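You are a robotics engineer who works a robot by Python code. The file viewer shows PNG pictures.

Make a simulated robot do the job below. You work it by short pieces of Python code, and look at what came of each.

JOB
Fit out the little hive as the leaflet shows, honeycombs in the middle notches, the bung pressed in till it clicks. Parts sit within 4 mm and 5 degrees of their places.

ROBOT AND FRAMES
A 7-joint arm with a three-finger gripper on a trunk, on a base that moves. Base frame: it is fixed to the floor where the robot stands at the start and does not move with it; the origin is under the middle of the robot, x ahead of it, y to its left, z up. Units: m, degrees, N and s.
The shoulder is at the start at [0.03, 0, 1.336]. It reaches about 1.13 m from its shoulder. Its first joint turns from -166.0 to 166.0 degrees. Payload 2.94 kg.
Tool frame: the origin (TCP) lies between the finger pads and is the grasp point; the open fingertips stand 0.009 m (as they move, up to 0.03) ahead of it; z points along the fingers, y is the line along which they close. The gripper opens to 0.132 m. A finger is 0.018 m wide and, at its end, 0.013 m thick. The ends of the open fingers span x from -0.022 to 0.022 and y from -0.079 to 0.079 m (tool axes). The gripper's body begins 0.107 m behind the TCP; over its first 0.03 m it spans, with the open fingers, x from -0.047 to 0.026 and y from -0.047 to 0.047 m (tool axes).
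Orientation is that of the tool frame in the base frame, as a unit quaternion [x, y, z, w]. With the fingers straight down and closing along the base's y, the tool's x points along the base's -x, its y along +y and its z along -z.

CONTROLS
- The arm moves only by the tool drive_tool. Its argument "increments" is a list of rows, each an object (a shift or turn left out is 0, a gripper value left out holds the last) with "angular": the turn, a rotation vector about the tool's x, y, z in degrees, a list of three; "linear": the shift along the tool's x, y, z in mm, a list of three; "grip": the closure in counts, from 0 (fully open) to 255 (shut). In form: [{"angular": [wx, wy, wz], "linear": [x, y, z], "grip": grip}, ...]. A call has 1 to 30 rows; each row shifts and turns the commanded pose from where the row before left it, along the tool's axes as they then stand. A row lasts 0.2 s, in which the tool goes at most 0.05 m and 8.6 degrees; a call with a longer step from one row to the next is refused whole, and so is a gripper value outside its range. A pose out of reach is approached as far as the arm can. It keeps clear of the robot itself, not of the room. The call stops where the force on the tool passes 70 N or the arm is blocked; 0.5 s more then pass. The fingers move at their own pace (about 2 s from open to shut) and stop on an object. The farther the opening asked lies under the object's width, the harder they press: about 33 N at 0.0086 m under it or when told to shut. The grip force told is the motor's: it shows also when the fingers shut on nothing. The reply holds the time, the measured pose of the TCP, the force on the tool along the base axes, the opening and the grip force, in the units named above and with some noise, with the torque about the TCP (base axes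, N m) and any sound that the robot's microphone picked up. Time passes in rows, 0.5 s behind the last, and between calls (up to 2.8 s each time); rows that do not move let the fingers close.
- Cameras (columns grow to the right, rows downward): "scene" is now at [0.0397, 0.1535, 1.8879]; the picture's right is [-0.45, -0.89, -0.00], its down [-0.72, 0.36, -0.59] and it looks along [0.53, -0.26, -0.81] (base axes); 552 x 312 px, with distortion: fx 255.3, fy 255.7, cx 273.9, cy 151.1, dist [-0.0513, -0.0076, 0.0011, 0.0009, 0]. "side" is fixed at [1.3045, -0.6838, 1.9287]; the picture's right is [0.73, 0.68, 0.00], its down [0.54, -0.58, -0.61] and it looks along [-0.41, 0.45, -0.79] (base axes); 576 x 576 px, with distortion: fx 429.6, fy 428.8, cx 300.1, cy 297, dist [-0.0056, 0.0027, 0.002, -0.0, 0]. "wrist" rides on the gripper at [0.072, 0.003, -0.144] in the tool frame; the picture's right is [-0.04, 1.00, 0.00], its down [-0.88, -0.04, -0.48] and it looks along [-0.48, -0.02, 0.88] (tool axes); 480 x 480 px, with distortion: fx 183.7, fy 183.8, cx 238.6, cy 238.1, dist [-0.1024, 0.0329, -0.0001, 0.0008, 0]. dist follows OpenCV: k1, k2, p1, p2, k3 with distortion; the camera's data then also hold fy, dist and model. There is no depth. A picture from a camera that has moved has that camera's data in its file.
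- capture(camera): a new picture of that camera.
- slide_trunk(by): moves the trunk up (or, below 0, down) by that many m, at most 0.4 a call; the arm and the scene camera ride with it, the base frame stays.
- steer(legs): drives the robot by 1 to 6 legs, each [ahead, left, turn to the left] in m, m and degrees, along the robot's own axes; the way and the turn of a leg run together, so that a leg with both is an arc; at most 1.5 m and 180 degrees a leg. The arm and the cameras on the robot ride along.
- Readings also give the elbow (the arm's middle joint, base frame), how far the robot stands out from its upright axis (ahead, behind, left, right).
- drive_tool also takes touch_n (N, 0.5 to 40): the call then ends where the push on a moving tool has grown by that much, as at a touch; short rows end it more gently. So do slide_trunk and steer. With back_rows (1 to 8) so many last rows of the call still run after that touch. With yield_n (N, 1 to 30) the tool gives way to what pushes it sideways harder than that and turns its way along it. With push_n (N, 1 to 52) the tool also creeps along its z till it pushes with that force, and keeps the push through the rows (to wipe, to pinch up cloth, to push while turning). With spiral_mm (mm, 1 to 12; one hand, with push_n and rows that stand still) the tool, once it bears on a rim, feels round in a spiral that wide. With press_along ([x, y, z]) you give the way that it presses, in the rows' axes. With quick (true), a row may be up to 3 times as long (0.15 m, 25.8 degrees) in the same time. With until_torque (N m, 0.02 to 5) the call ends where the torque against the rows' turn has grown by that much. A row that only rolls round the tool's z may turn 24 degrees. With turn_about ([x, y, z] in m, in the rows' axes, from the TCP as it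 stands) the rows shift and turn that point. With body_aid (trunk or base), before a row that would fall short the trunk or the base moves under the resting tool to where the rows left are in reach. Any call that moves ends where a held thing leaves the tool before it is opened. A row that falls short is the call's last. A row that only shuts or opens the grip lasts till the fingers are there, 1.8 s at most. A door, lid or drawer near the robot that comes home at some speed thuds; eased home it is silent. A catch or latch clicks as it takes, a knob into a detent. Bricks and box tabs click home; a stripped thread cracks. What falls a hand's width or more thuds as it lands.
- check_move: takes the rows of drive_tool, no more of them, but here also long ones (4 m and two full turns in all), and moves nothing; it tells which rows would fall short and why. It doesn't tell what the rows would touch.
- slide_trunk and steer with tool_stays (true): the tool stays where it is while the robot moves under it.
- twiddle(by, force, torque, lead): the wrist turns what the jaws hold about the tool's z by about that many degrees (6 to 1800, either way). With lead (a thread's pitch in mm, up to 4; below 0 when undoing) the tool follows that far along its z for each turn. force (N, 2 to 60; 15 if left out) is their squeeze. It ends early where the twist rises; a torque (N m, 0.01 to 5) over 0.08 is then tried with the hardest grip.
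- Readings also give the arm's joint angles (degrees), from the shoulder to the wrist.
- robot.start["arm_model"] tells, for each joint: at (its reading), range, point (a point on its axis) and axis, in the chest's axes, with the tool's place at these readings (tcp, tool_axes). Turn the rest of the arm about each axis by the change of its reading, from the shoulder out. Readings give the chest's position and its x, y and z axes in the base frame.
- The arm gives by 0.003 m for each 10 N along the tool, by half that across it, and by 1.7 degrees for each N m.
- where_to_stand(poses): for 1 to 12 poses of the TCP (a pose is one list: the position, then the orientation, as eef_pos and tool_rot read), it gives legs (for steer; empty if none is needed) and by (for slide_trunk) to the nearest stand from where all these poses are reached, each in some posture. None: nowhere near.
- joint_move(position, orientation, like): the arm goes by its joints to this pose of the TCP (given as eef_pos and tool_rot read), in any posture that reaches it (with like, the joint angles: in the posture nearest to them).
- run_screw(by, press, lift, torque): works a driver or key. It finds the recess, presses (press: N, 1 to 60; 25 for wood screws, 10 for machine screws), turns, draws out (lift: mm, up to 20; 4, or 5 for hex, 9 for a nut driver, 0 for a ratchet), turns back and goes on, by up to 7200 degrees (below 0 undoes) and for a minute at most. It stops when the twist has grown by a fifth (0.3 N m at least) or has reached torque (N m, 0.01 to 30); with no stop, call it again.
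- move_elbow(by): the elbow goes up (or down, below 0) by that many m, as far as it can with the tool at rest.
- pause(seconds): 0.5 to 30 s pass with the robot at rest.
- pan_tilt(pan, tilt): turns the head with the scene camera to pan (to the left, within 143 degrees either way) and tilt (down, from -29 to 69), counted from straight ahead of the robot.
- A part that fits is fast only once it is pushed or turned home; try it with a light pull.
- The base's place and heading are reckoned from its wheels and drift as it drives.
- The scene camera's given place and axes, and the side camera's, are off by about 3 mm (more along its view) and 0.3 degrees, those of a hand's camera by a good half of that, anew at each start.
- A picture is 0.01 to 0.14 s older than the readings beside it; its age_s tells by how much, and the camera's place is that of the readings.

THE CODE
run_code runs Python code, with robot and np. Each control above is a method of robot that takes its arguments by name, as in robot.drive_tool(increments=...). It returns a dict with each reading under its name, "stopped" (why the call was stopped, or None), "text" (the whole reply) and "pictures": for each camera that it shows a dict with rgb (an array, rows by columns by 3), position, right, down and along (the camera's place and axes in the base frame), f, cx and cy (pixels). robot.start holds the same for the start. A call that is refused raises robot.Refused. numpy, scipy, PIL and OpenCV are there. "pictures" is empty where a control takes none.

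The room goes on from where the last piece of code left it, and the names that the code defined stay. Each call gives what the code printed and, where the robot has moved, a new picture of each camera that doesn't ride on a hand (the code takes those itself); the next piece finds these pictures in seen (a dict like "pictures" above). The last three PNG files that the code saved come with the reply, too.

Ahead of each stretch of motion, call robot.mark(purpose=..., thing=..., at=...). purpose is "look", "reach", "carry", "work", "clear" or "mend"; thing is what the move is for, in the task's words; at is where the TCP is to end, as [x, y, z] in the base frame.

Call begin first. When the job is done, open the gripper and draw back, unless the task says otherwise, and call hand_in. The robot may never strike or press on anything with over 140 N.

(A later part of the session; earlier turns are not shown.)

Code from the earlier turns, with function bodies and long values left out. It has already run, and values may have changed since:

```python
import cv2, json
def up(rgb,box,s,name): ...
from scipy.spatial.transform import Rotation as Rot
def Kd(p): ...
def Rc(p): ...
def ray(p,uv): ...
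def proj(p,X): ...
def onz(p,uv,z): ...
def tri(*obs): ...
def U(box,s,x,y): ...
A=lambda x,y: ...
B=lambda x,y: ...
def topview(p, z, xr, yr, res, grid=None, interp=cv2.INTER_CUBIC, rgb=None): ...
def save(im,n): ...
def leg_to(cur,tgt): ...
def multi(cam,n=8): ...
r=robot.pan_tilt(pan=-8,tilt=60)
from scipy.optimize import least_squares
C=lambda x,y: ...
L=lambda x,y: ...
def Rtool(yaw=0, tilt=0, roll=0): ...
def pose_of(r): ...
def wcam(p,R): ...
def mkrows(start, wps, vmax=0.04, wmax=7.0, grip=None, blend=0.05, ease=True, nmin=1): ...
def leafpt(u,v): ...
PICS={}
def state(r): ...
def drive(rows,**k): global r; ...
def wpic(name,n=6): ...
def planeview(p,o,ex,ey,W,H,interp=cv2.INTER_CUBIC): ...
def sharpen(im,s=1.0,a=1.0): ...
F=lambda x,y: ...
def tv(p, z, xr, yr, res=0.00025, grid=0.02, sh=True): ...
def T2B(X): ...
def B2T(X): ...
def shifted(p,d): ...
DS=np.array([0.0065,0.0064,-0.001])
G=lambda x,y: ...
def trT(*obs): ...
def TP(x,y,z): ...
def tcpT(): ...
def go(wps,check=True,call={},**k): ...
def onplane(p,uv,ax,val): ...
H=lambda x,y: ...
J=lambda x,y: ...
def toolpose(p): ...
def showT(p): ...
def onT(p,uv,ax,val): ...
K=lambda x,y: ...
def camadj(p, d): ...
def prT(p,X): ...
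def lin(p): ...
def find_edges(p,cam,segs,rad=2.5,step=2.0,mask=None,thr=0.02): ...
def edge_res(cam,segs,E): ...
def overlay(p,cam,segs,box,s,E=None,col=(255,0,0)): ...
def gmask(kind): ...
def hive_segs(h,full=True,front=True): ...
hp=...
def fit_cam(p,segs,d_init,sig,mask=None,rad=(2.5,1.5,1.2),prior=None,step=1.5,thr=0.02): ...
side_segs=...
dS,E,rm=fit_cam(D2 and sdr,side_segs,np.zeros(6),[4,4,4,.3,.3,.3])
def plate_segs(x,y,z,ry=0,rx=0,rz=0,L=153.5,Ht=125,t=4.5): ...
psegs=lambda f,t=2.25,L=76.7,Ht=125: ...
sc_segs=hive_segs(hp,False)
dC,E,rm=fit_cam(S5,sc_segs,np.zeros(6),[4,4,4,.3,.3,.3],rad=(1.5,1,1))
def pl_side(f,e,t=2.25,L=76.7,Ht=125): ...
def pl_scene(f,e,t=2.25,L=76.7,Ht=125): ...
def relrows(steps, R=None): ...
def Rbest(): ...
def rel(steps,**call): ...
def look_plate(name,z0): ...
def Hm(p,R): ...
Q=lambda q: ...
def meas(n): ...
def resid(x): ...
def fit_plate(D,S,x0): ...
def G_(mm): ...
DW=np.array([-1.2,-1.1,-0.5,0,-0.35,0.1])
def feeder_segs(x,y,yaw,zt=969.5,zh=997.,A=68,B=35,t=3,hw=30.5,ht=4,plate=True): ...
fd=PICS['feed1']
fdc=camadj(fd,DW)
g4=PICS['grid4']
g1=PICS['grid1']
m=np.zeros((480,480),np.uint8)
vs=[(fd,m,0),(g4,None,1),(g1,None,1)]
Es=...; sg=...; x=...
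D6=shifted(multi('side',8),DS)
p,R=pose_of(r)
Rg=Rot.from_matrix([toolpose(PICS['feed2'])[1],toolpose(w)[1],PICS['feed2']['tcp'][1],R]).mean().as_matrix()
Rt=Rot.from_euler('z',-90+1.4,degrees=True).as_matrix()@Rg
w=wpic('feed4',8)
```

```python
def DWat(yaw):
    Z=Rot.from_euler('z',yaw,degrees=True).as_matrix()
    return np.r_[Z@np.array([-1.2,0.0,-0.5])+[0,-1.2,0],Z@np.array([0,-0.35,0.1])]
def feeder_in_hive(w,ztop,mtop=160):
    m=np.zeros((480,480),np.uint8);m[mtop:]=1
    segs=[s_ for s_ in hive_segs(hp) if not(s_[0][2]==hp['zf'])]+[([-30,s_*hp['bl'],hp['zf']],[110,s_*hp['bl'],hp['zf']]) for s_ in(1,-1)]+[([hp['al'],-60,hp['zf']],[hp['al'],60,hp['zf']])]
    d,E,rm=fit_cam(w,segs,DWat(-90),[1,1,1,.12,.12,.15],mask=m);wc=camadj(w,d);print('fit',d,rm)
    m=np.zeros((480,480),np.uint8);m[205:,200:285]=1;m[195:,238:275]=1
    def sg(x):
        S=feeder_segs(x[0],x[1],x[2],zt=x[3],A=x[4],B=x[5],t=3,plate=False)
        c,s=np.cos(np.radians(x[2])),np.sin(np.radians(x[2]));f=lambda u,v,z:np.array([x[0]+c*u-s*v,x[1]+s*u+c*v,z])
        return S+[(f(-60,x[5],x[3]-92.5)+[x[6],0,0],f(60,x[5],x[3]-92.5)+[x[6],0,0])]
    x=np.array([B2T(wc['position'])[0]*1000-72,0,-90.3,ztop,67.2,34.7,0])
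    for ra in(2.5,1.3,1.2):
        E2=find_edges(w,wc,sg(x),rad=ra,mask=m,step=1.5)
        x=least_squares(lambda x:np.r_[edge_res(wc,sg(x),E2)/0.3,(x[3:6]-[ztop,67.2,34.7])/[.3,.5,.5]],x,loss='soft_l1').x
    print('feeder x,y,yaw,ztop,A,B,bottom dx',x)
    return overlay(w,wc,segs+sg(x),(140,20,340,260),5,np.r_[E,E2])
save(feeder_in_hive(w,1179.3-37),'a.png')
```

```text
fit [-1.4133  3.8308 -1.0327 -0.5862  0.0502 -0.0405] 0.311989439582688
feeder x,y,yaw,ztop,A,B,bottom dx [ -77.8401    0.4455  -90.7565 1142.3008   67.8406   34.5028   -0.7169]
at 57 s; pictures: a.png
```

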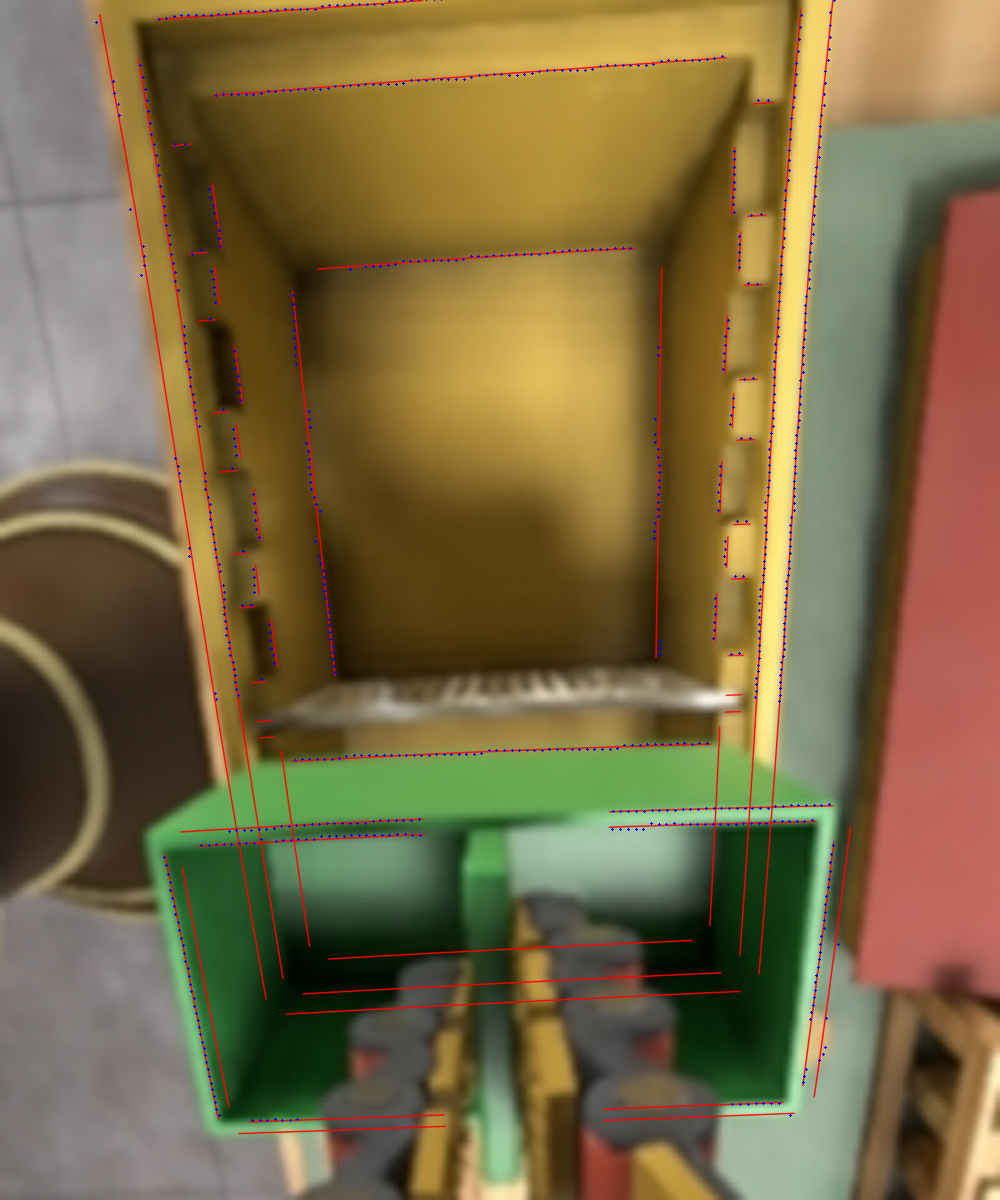

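```python
def feeder_in_hive(w,ztop,y0,mtop=160):
    m=np.zeros((480,480),np.uint8);m[mtop:]=1
    segs=[s_ for s_ in hive_segs(hp) if not(s_[0][2]==hp['zf'])]+[([-30,s_*hp['bl'],hp['zf']],[110,s_*hp['bl'],hp['zf']]) for s_ in(1,-1)]+[([hp['al'],-60,hp['zf']],[hp['al'],60,hp['zf']])]
    d,E,rm=fit_cam(w,segs,DWat(-90),[1,1,1,.12,.12,.15],mask=m);wc=camadj(w,d);print('fit',d,rm)
    m=np.zeros((480,480),np.uint8);m[205:,200:285]=1;m[195:,238:275]=1
    def sg(x):
        S=feeder_segs(x[0],x[1],x[2],zt=x[3],A=x[4],B=x[5],t=3,plate=False)
        c,s=np.cos(np.radians(x[2])),np.sin(np.radians(x[2]));f=lambda u,v,z:np.array([x[0]+c*u-s*v,x[1]+s*u+c*v,z])
        return S+[(f(-60,x[5],x[3]-92.5)+[x[6],0,0],f(60,x[5],x[3]-92.5)+[x[6],0,0])]+[(f(e*x[4],x[5],x[3]-5),f(e*x[4],x[5],x[3]-88)+[x[6],x[7],0]) for e in(1,-1)]
    x=np.array([B2T(wc['position'])[0]*1000-72,y0,-90.3,ztop,67.2,34.7,0,0])
    for ra in(1.5,1.3,1.2):
        E2=find_edges(w,wc,sg(x),rad=ra,mask=m,step=1.5)
        x=least_squares(lambda x:np.r_[edge_res(wc,sg(x),E2)/0.3,(x[3:6]-[ztop,67.2,34.7])/[.3,.5,.5]],x,loss='soft_l1').x
    print('feeder x,y,yaw,ztop,A,B,bottom dx,dy',x)
    return overlay(w,wc,sg(x),(150,150,330,260),8,E2),x
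im,x=feeder_in_hive(w,1179.3-37,3.2);save(im,'a.png')
D6=camadj(shifted(multi('side',8),DS),dS);S6=multi('scene',8)
d,_,_=fit_cam(S6,sc_segs[:2]+sc_segs[4:6],dC,[2,2,2,.1,.1,.1],rad=(1.5,1,1));S6=camadj(S6,d)
def boxsegs(x,y,z0,z1,A,B,yaw=0):
    c,s=np.cos(np.radians(yaw)),np.sin(np.radians(yaw));f=lambda u,v,z:np.array([x+c*u-s*v,y+s*u+c*v,z]);S=[]
    for e in(1,-1):
        for z in(z0,z1):S+=[(f(-A,e*B,z),f(A,e*B,z)),(f(e*A,-B,z),f(e*A,B,z))]
        for g in(1,-1):S.append((f(e*A,g*B,z0),f(e*A,g*B,z1)))
    return S
bs=boxsegs(-77.8,0,1049.8,1142.3,34.7,67.2)
save(overlay(D6,D6,bs+side_segs,(305,190,395,280),11),'b.png')
save(overlay(S6,S6,bs+sc_segs,(270,115,335,195),12),'c.png')
```

```text
fit [-1.4133  3.8308 -1.0327 -0.5862  0.0502 -0.0405] 0.311989439582688
feeder x,y,yaw,ztop,A,B,bottom dx,dy [ -77.7194    3.6334  -90.8082 1142.3499   67.7935   34.4604   -0.6732    0.2028]
at 57 s; pictures: a.png, b.png, c.png
```

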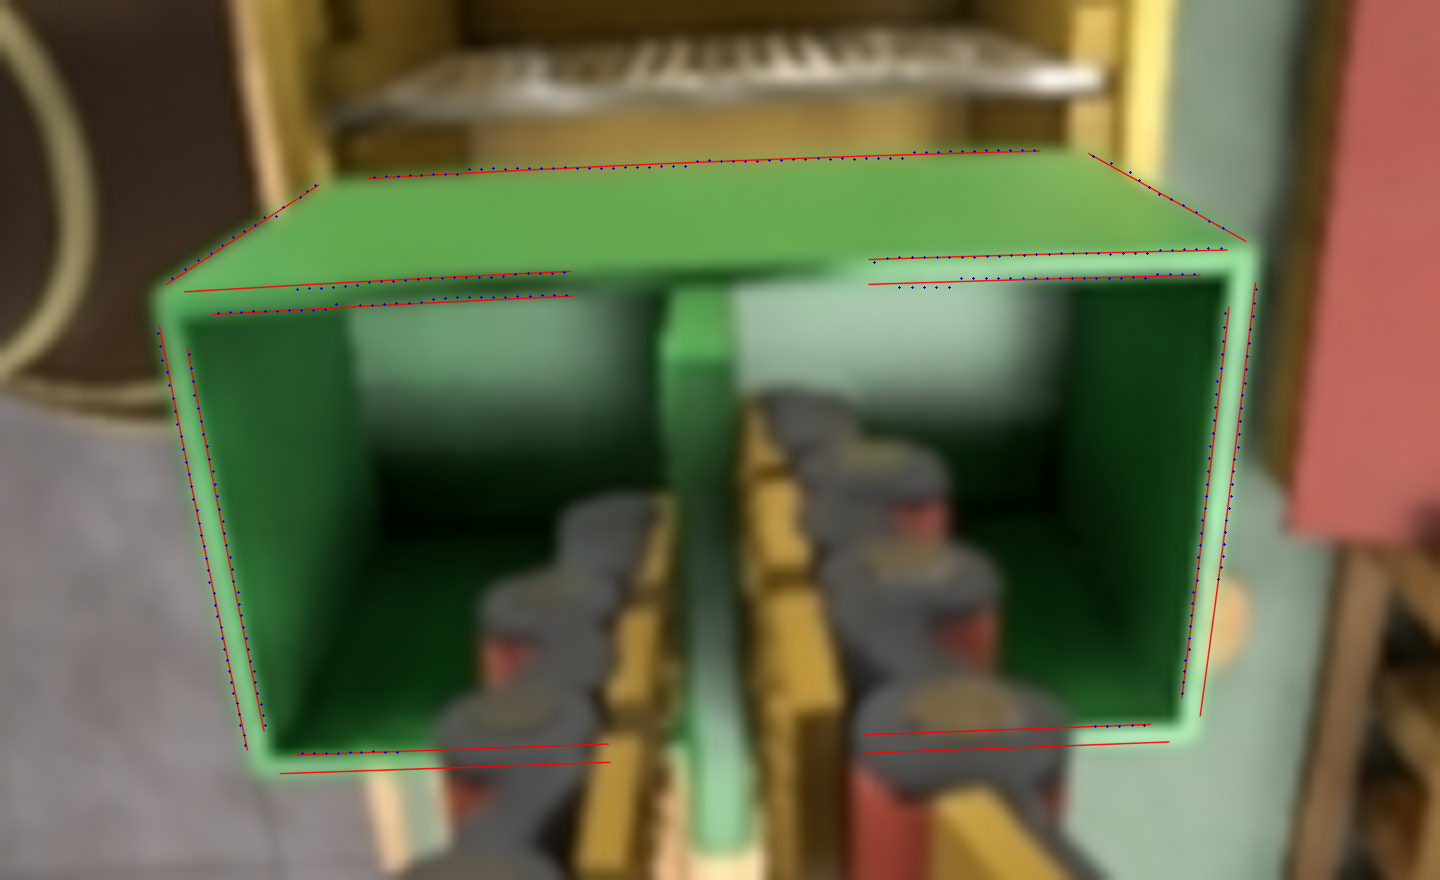

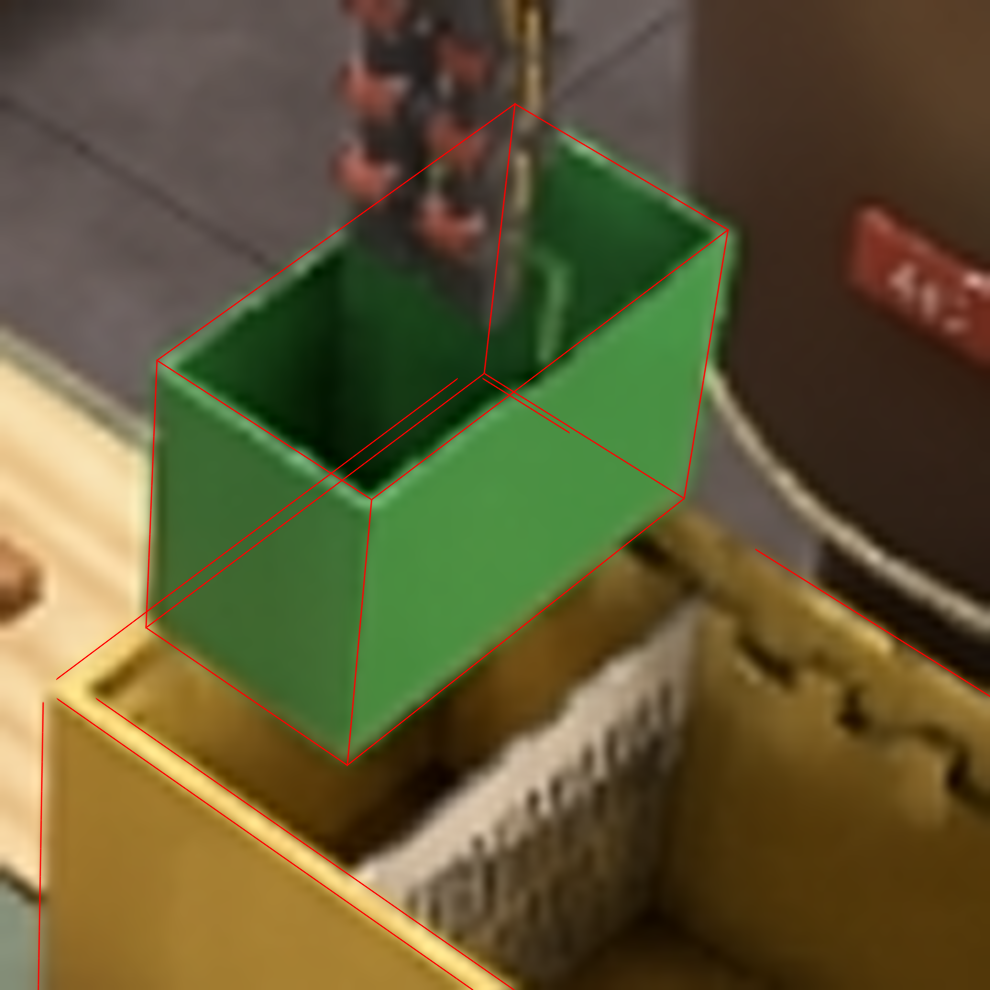

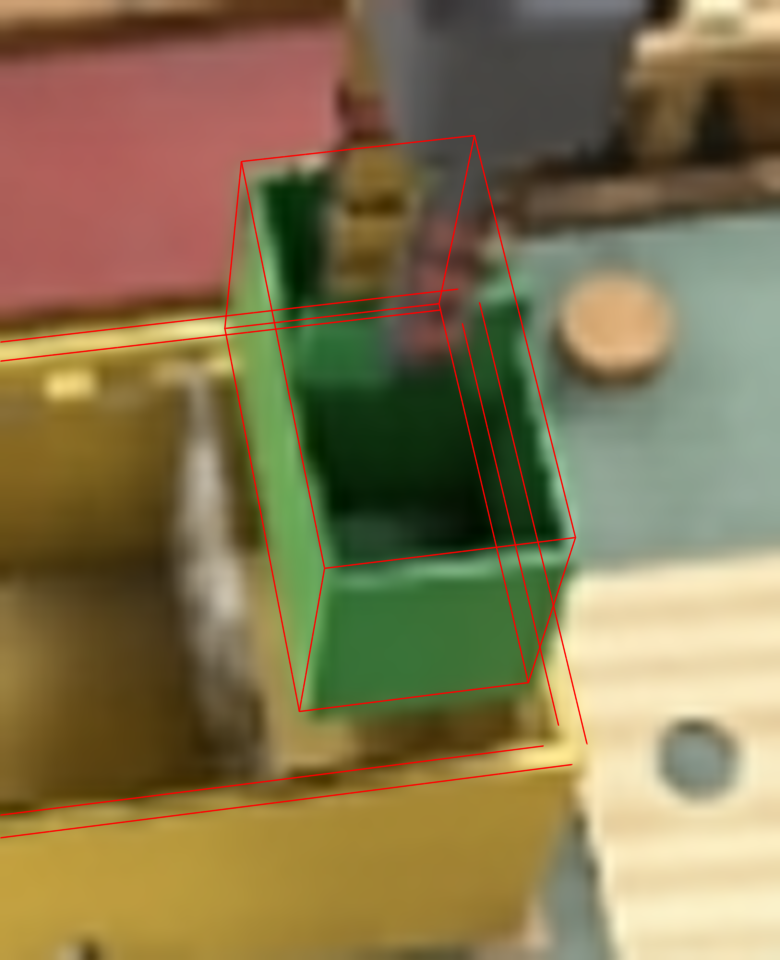

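```python
rel([([0,-2.4,-12],[0,-0.1,0.7],2),([0,0,-90],None,15)],touch_n=4)
w=wpic('feed5',8);showT(w)
im,x=feeder_in_hive(w,B2T(toolpose(w)[0])[2]*1000-37,0.0,mtop=150);save(im,'a.png')
```

```text
clock: 61.7 | eef_pos: [0.8051, 0.0446, 1.0757] | tool_rot: [1.0, -0.008, -0.001, 0.0] | force: [-0.1, -0.3, -0.2] | torque: [0.02, 0.04, -0.03] | grip_width: 0.0078 | finger_force: 33.1 | joint angles: [-2.5, -1.8, 49.5, 99.9, -0.2, 32.2, 92.3] | joints allow a turn about the tool's z of: [80.0, -260.0] | trunk travel left (down, up): [-0.398, 0.142] | robot x, y, heading: [0.7952, 0.5221, -91.4]
TCP in T [ -77.9   -2.3 1075.7] rot [ -0.09   0.09 -89.52] open 0.0078 F [-0.1, -0.3, -0.2]
pic TCP T [ -77.1   -0.9 1076.6] rot [ -0.01   0.07 -89.56]
fit [-1.8424  3.7703 -1.169  -0.9299  0.0432  0.0365] 0.3210510228654545
feeder x,y,yaw,ztop,A,B,bottom dx,dy [ -78.3094   -0.8003  -89.8966 1039.7575   67.7085   34.4577   -0.3347    0.4699]
at 62 s; pictures: scene, side, a.png
```

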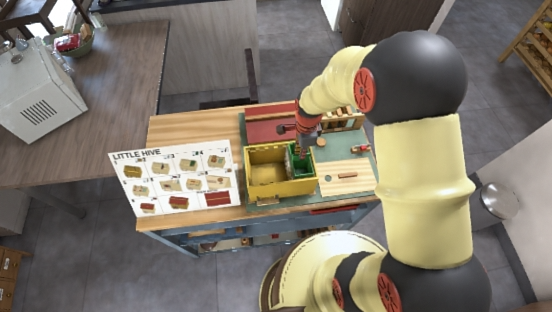

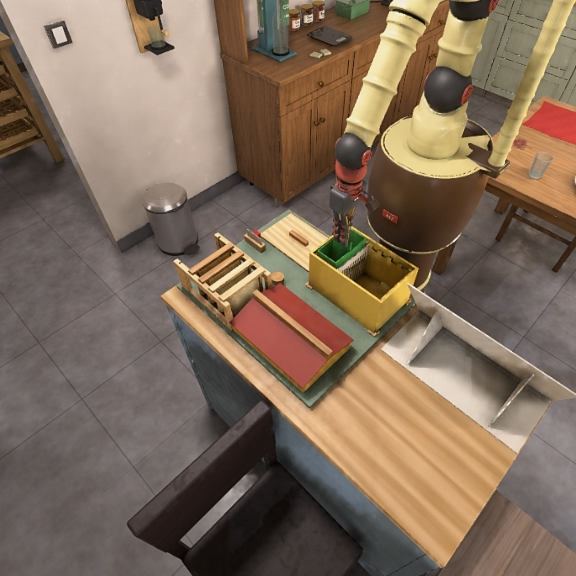

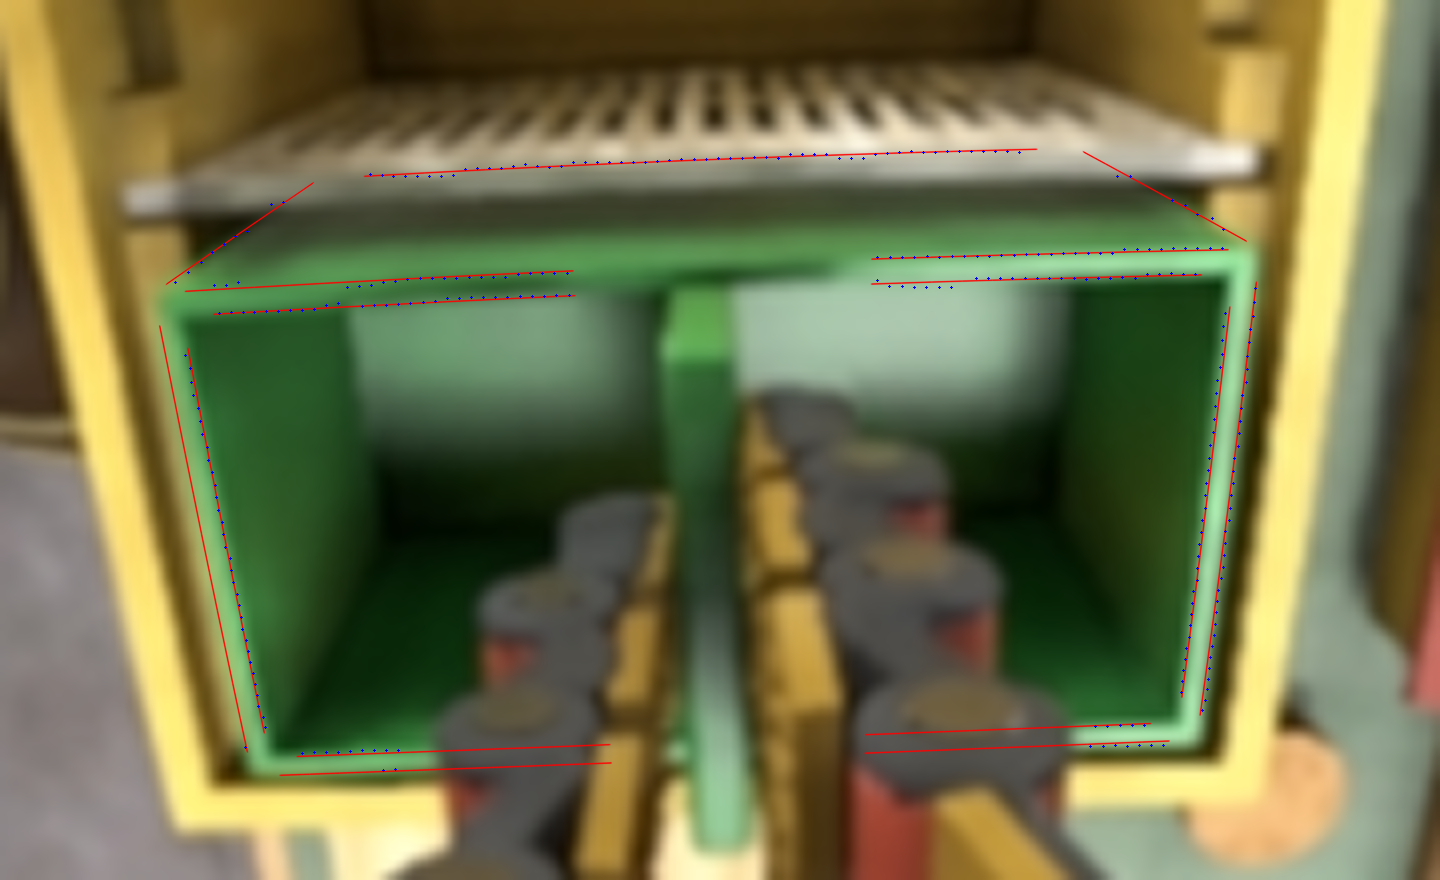

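```python
rel([([0,0.4,-50],None,10),([0,0,-13.5],None,9)],touch_n=4)
w=wpic('feed6',8);showT(w)
up(sharpen(w['rgb']),(100,40,380,340),4,'a.png')
```

```text
clock: 65.7 | eef_pos: [0.8053, 0.0461, 1.0198] | tool_rot: [1.0, -0.008, -0.001, 0.001] | force: [0.6, 0.5, -1.3] | torque: [-0.02, -0.04, 0.04] | grip_width: 0.0078 | finger_force: 32.7 | joint angles: [-2.5, 3.5, 52.9, 97.5, -0.2, 25.9, 92.3] | joints allow a turn about the tool's z of: [80.0, -260.0] | trunk travel left (down, up): [-0.394, 0.146] | robot x, y, heading: [0.7952, 0.5221, -91.4] | stopped in row 17: the force on the tool changed by as much as was asked; the commanded pose now lies on the row's line, as far along as the tool got
TCP in T [ -77.7   -0.8 1019.8] rot [ -0.18   0.   -89.52] open 0.0078 F [0.6, 0.5, -1.3]
pic TCP T [ -78.    -1.9 1019.4] rot [ -0.05   0.14 -89.58]
at 66 s; pictures: scene, side, a.png
```

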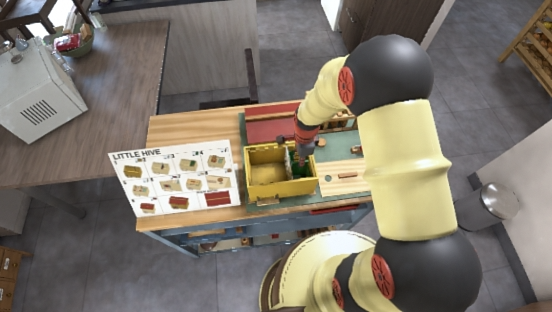

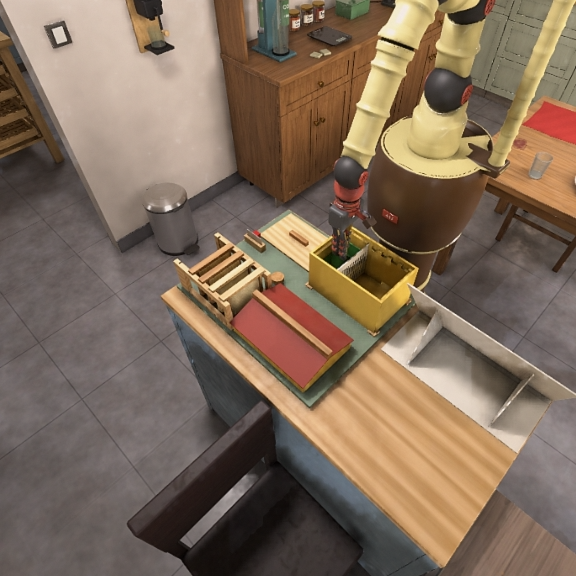

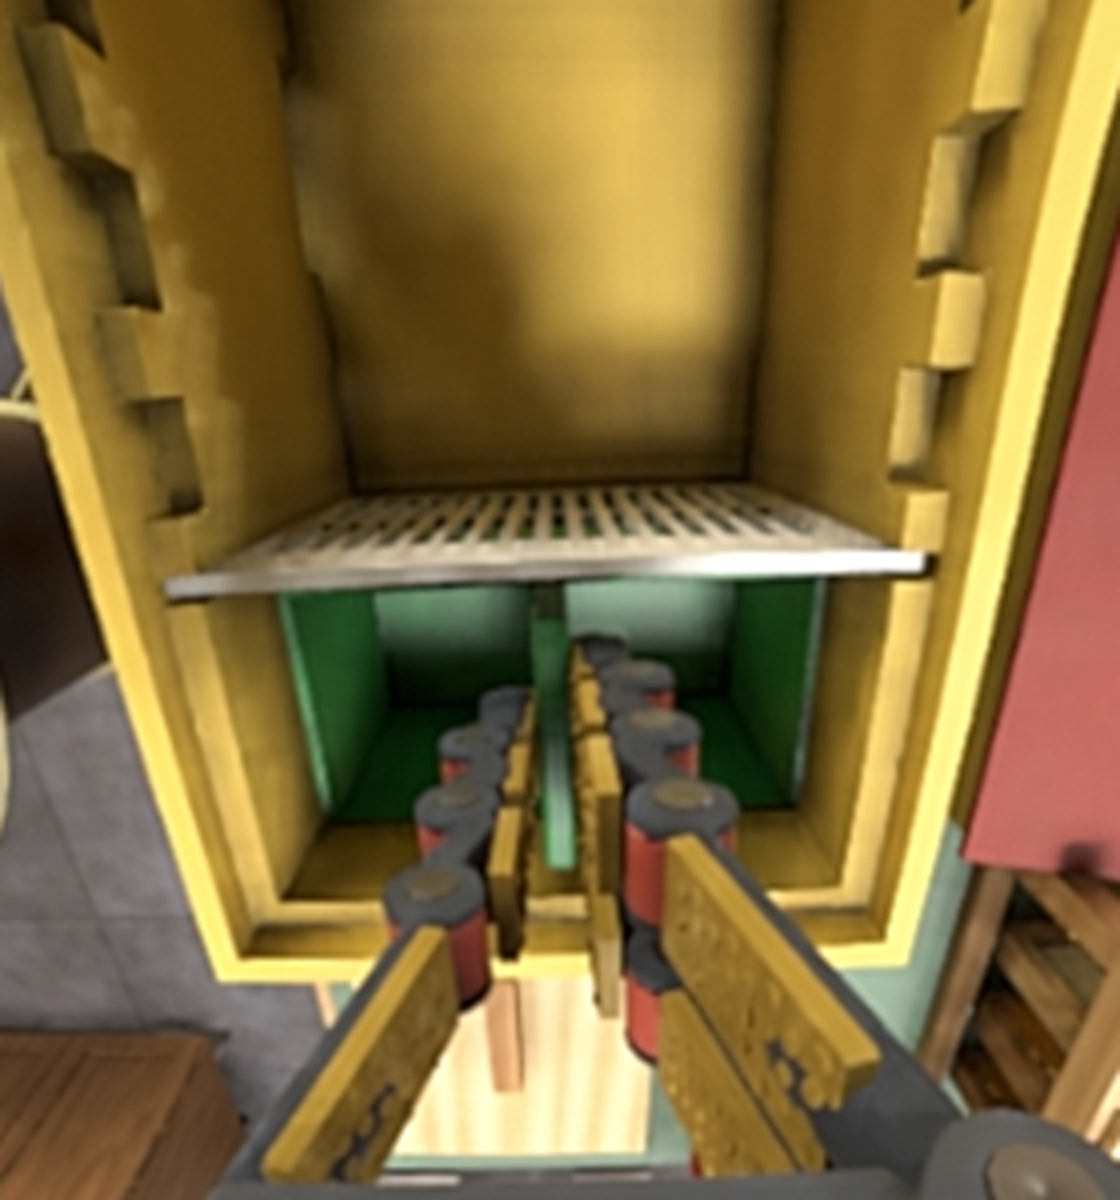

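```python
robot.mark(purpose='clear',thing='feeder',at=[float(v) for v in TP(-78,-1,1085)])
drive([{'grip':G_(33)}])
robot.mark(purpose='reach',thing='first honeycomb',at=[float(v) for v in TP(-339.5,-279,1020)])
p,R=pose_of(r)
go([(p+[0,0,0.075],R),(TP(-339.5,-279,1055),Rtool(0))],blend=0.025)
w=wpic('hc1a',8);showT(w);up(sharpen(w['rgb']),(120,60,400,340),4,'a.png')
save(tv(camadj(w,DW),1.0005,(-0.43,-0.17),(-0.38,-0.17),0.0002),'b.png')
```

```text
clock: 66.6 | eef_pos: [0.8062, 0.0459, 1.0196] | tool_rot: [1.0, -0.008, -0.002, 0.0] | force: [-0.2, 0.1, 0.5] | mean force: [0.13, 0.18, 0.09] | torque: [0.01, -0.03, 0.0] | grip_width: 0.0332 | finger_force: 0.2 | joint angles: [-2.6, 3.6, 52.9, 97.4, -0.3, 25.9, 92.4] | joints allow a turn about the tool's z of: [80.0, -260.0] | trunk travel left (down, up): [-0.394, 0.146] | robot x, y, heading: [0.7952, 0.5221, -91.4]
clock: 71.1 | eef_pos: [0.5344, -0.2253, 1.0541] | tool_rot: [0.716, 0.698, 0.001, -0.001] | force: [-0.5, 0.0, 0.7] | torque: [-0.01, 0.03, 0.0] | grip_width: 0.0332 | finger_force: 0.1 | joint angles: [18.7, 45.6, 27.0, 49.8, 0.1, 57.4, -18.6] | joints allow a turn about the tool's z of: [190.0, -150.0] | trunk travel left (down, up): [-0.394, 0.146] | robot x, y, heading: [0.7952, 0.5221, -91.4]
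TCP in T [-341.9 -278.7 1054.1] rot [ 0.16 -0.   -0.06] open 0.0332 F [-0.5, 0.0, 0.7]
pic TCP T [-342.4 -278.5 1053.2] rot [ 0.22  0.04 -0.06]
at 71 s; pictures: scene, side, a.png, b.png
```

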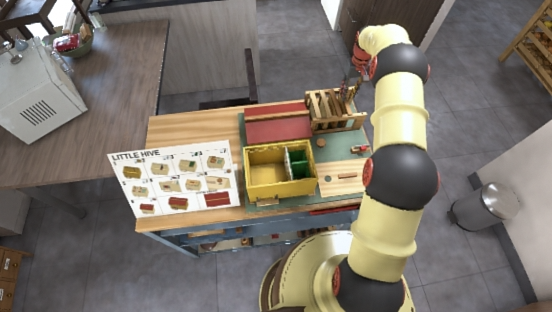

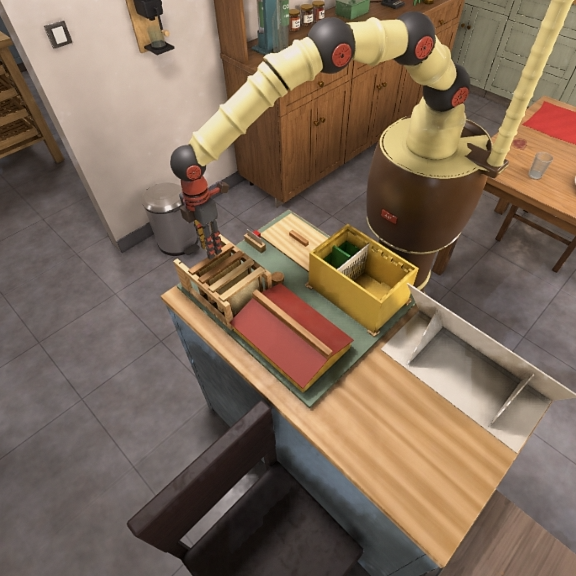

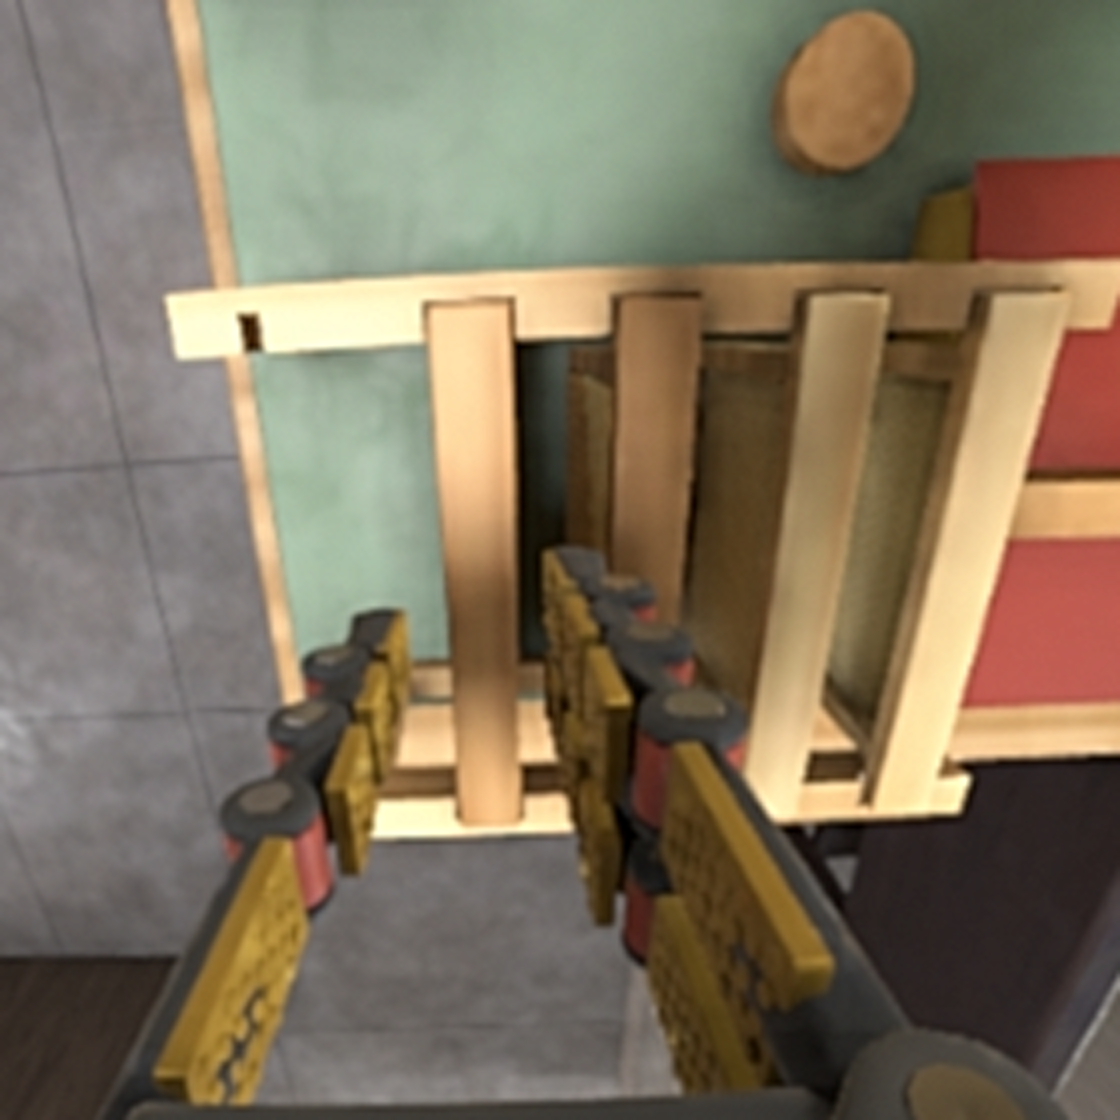

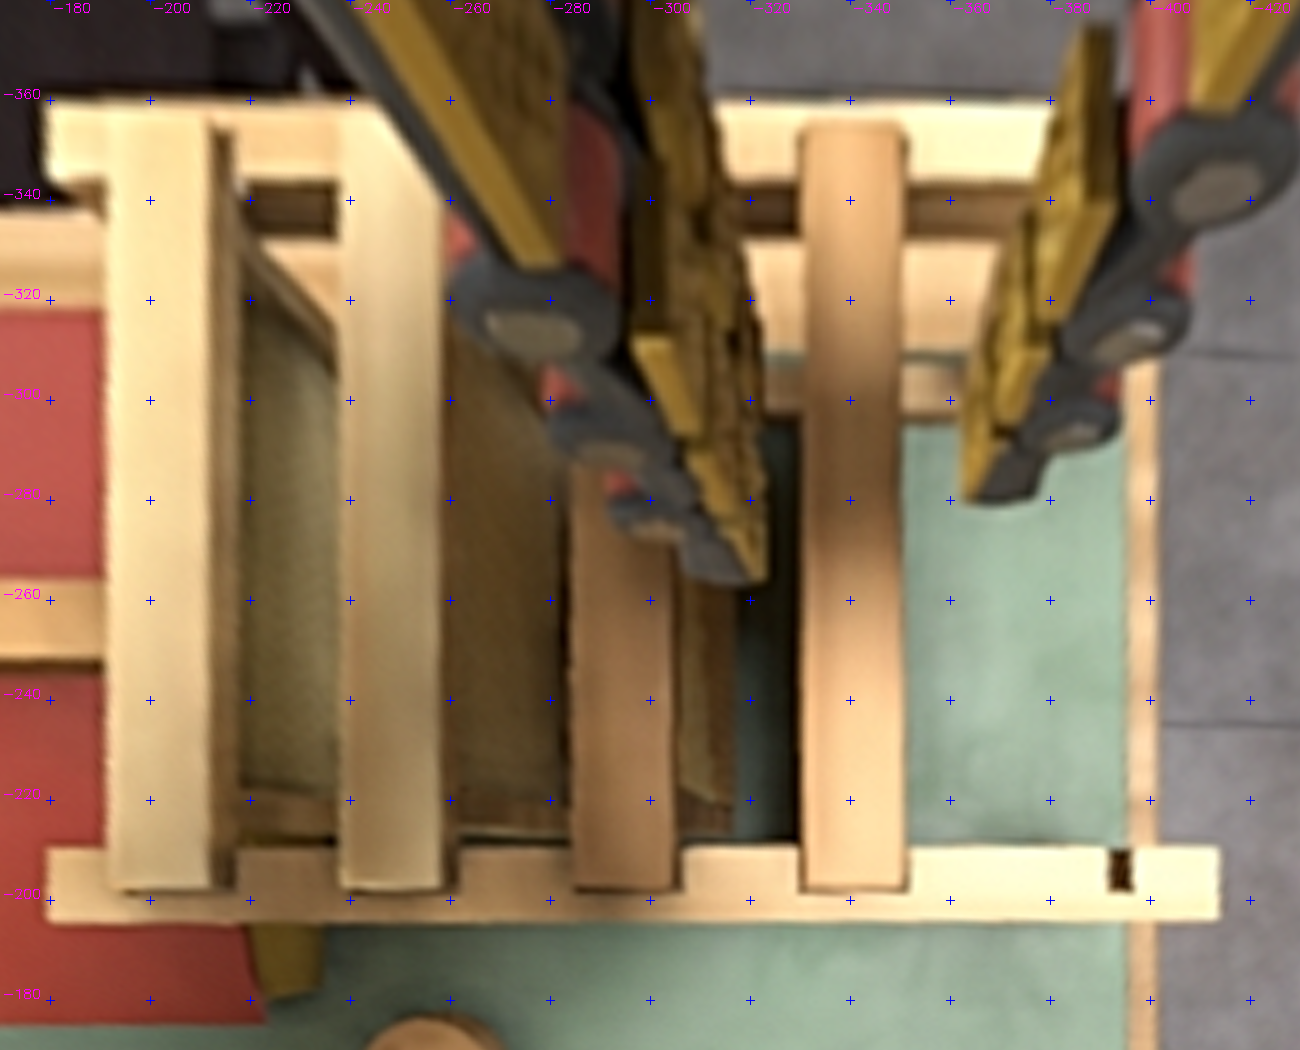

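```python
rel([([1.6,0.8,-20],None,2),([0,0,-13.5],None,2)])
w=wpic('hc1b',8);showT(w)
drive([{'grip':G_(10)}]);tcpT()
w=wpic('hc1c',8);showT(w)
save(np.hstack([cv2.resize(sharpen(PICS[n]['rgb'])[110:310,180:300],None,fx=6,fy=6,interpolation=cv2.INTER_CUBIC) for n in('hc1b','hc1c')]),'a.png')
D6=camadj(shifted(multi('side',8),DS),dS);up(sharpen(D6['rgb']),(165,205,265,305),10,'b.png')
```

```text
clock: 72.2 | eef_pos: [0.5376, -0.2256, 1.021] | tool_rot: [0.716, 0.698, 0.001, 0.0] | force: [-0.1, 0.2, -0.1] | torque: [0.01, -0.02, -0.02] | grip_width: 0.0332 | finger_force: 0.1 | joint angles: [18.6, 47.8, 27.7, 49.2, 0.1, 55.0, -18.4] | joints allow a turn about the tool's z of: [190.0, -150.0] | trunk travel left (down, up): [-0.394, 0.146] | robot x, y, heading: [0.7952, 0.5221, -91.4]
TCP in T [-338.7 -279.  1021. ] rot [ 0.08 -0.08 -0.06] open 0.0332 F [-0.1, 0.2, -0.1]
pic TCP T [-339.1 -277.9 1021.3] rot [ 0.15 -0.12 -0.11]
clock: 73.2 | eef_pos: [0.538, -0.2259, 1.0201] | tool_rot: [0.716, 0.698, 0.002, -0.001] | force: [-0.1, -0.9, -0.3] | mean force: [-0.19, -0.09, -0.44] | torque: [-0.02, 0.0, 0.01] | grip_width: 0.0199 | finger_force: 30.7 | joint angles: [18.6, 48.0, 27.6, 49.1, 0.1, 55.2, -18.5] | joints allow a turn about the tool's z of: [190.0, -150.0] | trunk travel left (down, up): [-0.394, 0.146] | robot x, y, heading: [0.7952, 0.5221, -91.4]
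TCP in T [-338.3 -279.2 1020.1] rot [ 0.24 -0.08 -0.06] open 0.0199 F [-0.1, -0.9, -0.3]
pic TCP T [-339.1 -278.3 1020.8] rot [ 0.22 -0.19 -0.11]
at 73 s; pictures: scene, side, a.png, b.png
```

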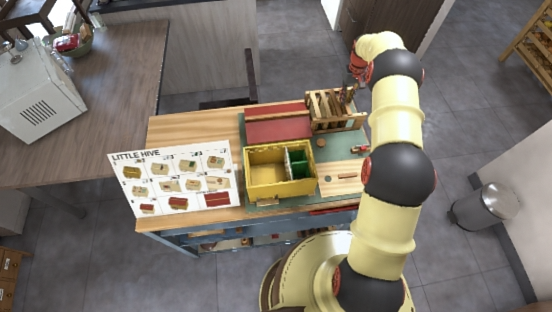

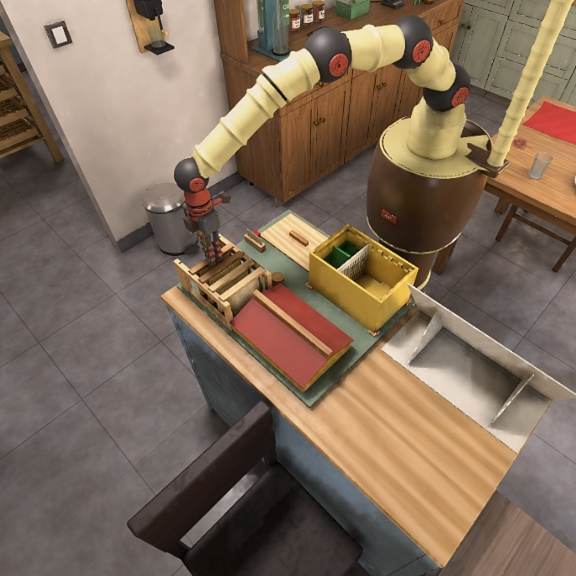

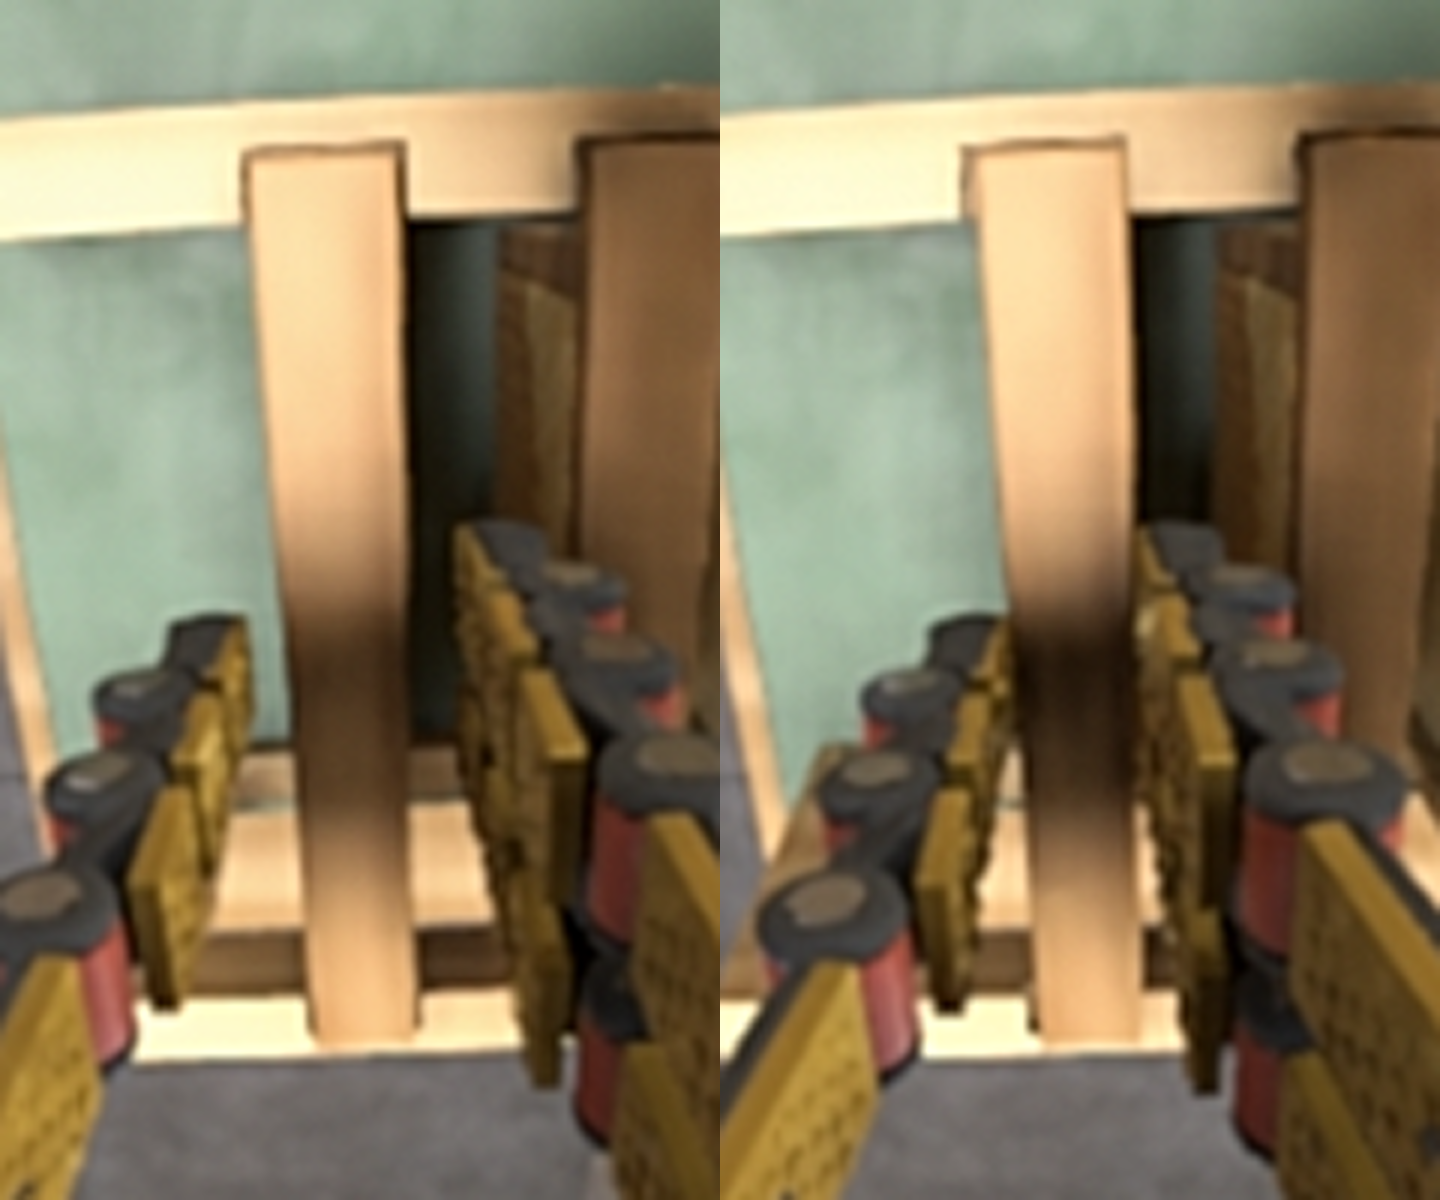

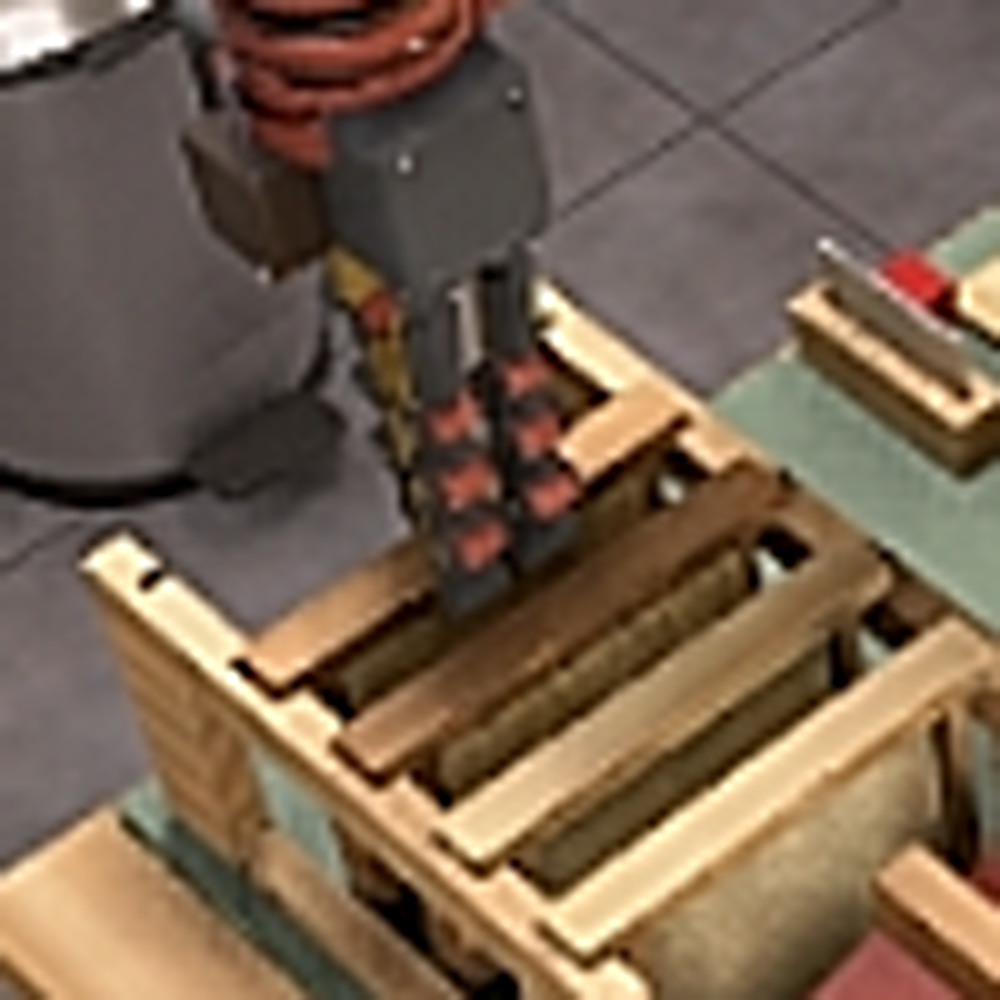

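```python
NX=[hp['n0']+k*hp['pitch'] for k in range(4)];print(NX)
def Rmean(*names): return Rot.from_matrix([toolpose(PICS[n])[1] for n in names]+[PICS[n]['tcp'][1] for n in names]).mean().as_matrix()
robot.mark(purpose='carry',thing='first honeycomb into a middle notch',at=[float(v) for v in TP(NX[2],0.5,1033)])
p,R=pose_of(r);Rg=Rmean('hc1b','hc1c')
go([(p+[0,0,0.165],Rg),(TP(NX[2],0.5,1183),Rg)],blend=0.03,vmax=0.035)
w=wpic('hc1d',8);showT(w);up(sharpen(w['rgb']),(80,60,400,340),4,'a.png')
D6=camadj(shifted(multi('side',8),DS),dS);up(sharpen(D6['rgb']),(325,200,425,310),10,'b.png')
```

```text
[np.float64(-12.443363598543787), np.float64(23.98795277738331), np.float64(60.41926915331041), np.float64(96.8505855292375)]
clock: 78.6 | eef_pos: [0.9416, 0.0457, 1.1832] | tool_rot: [0.716, 0.698, 0.003, 0.001] | force: [0.5, 0.3, -2.0] | torque: [0.01, 0.03, 0.0] | grip_width: 0.0199 | finger_force: 30.3 | joint angles: [-19.1, -5.5, 40.4, 99.5, 0.5, 45.5, 18.9] | joints allow a turn about the tool's z of: [150.0, -190.0] | trunk travel left (down, up): [-0.394, 0.146] | robot x, y, heading: [0.7952, 0.5221, -91.4]
TCP in T [  58.6    2.1 1183.2] rot [ 0.16 -0.33 -0.06] open 0.0199 F [0.5, 0.3, -2.0]
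pic TCP T [  59.2    2.4 1184.4] rot [ 0.18 -0.35 -0.17]
at 79 s; pictures: scene, side, a.png, b.png
```

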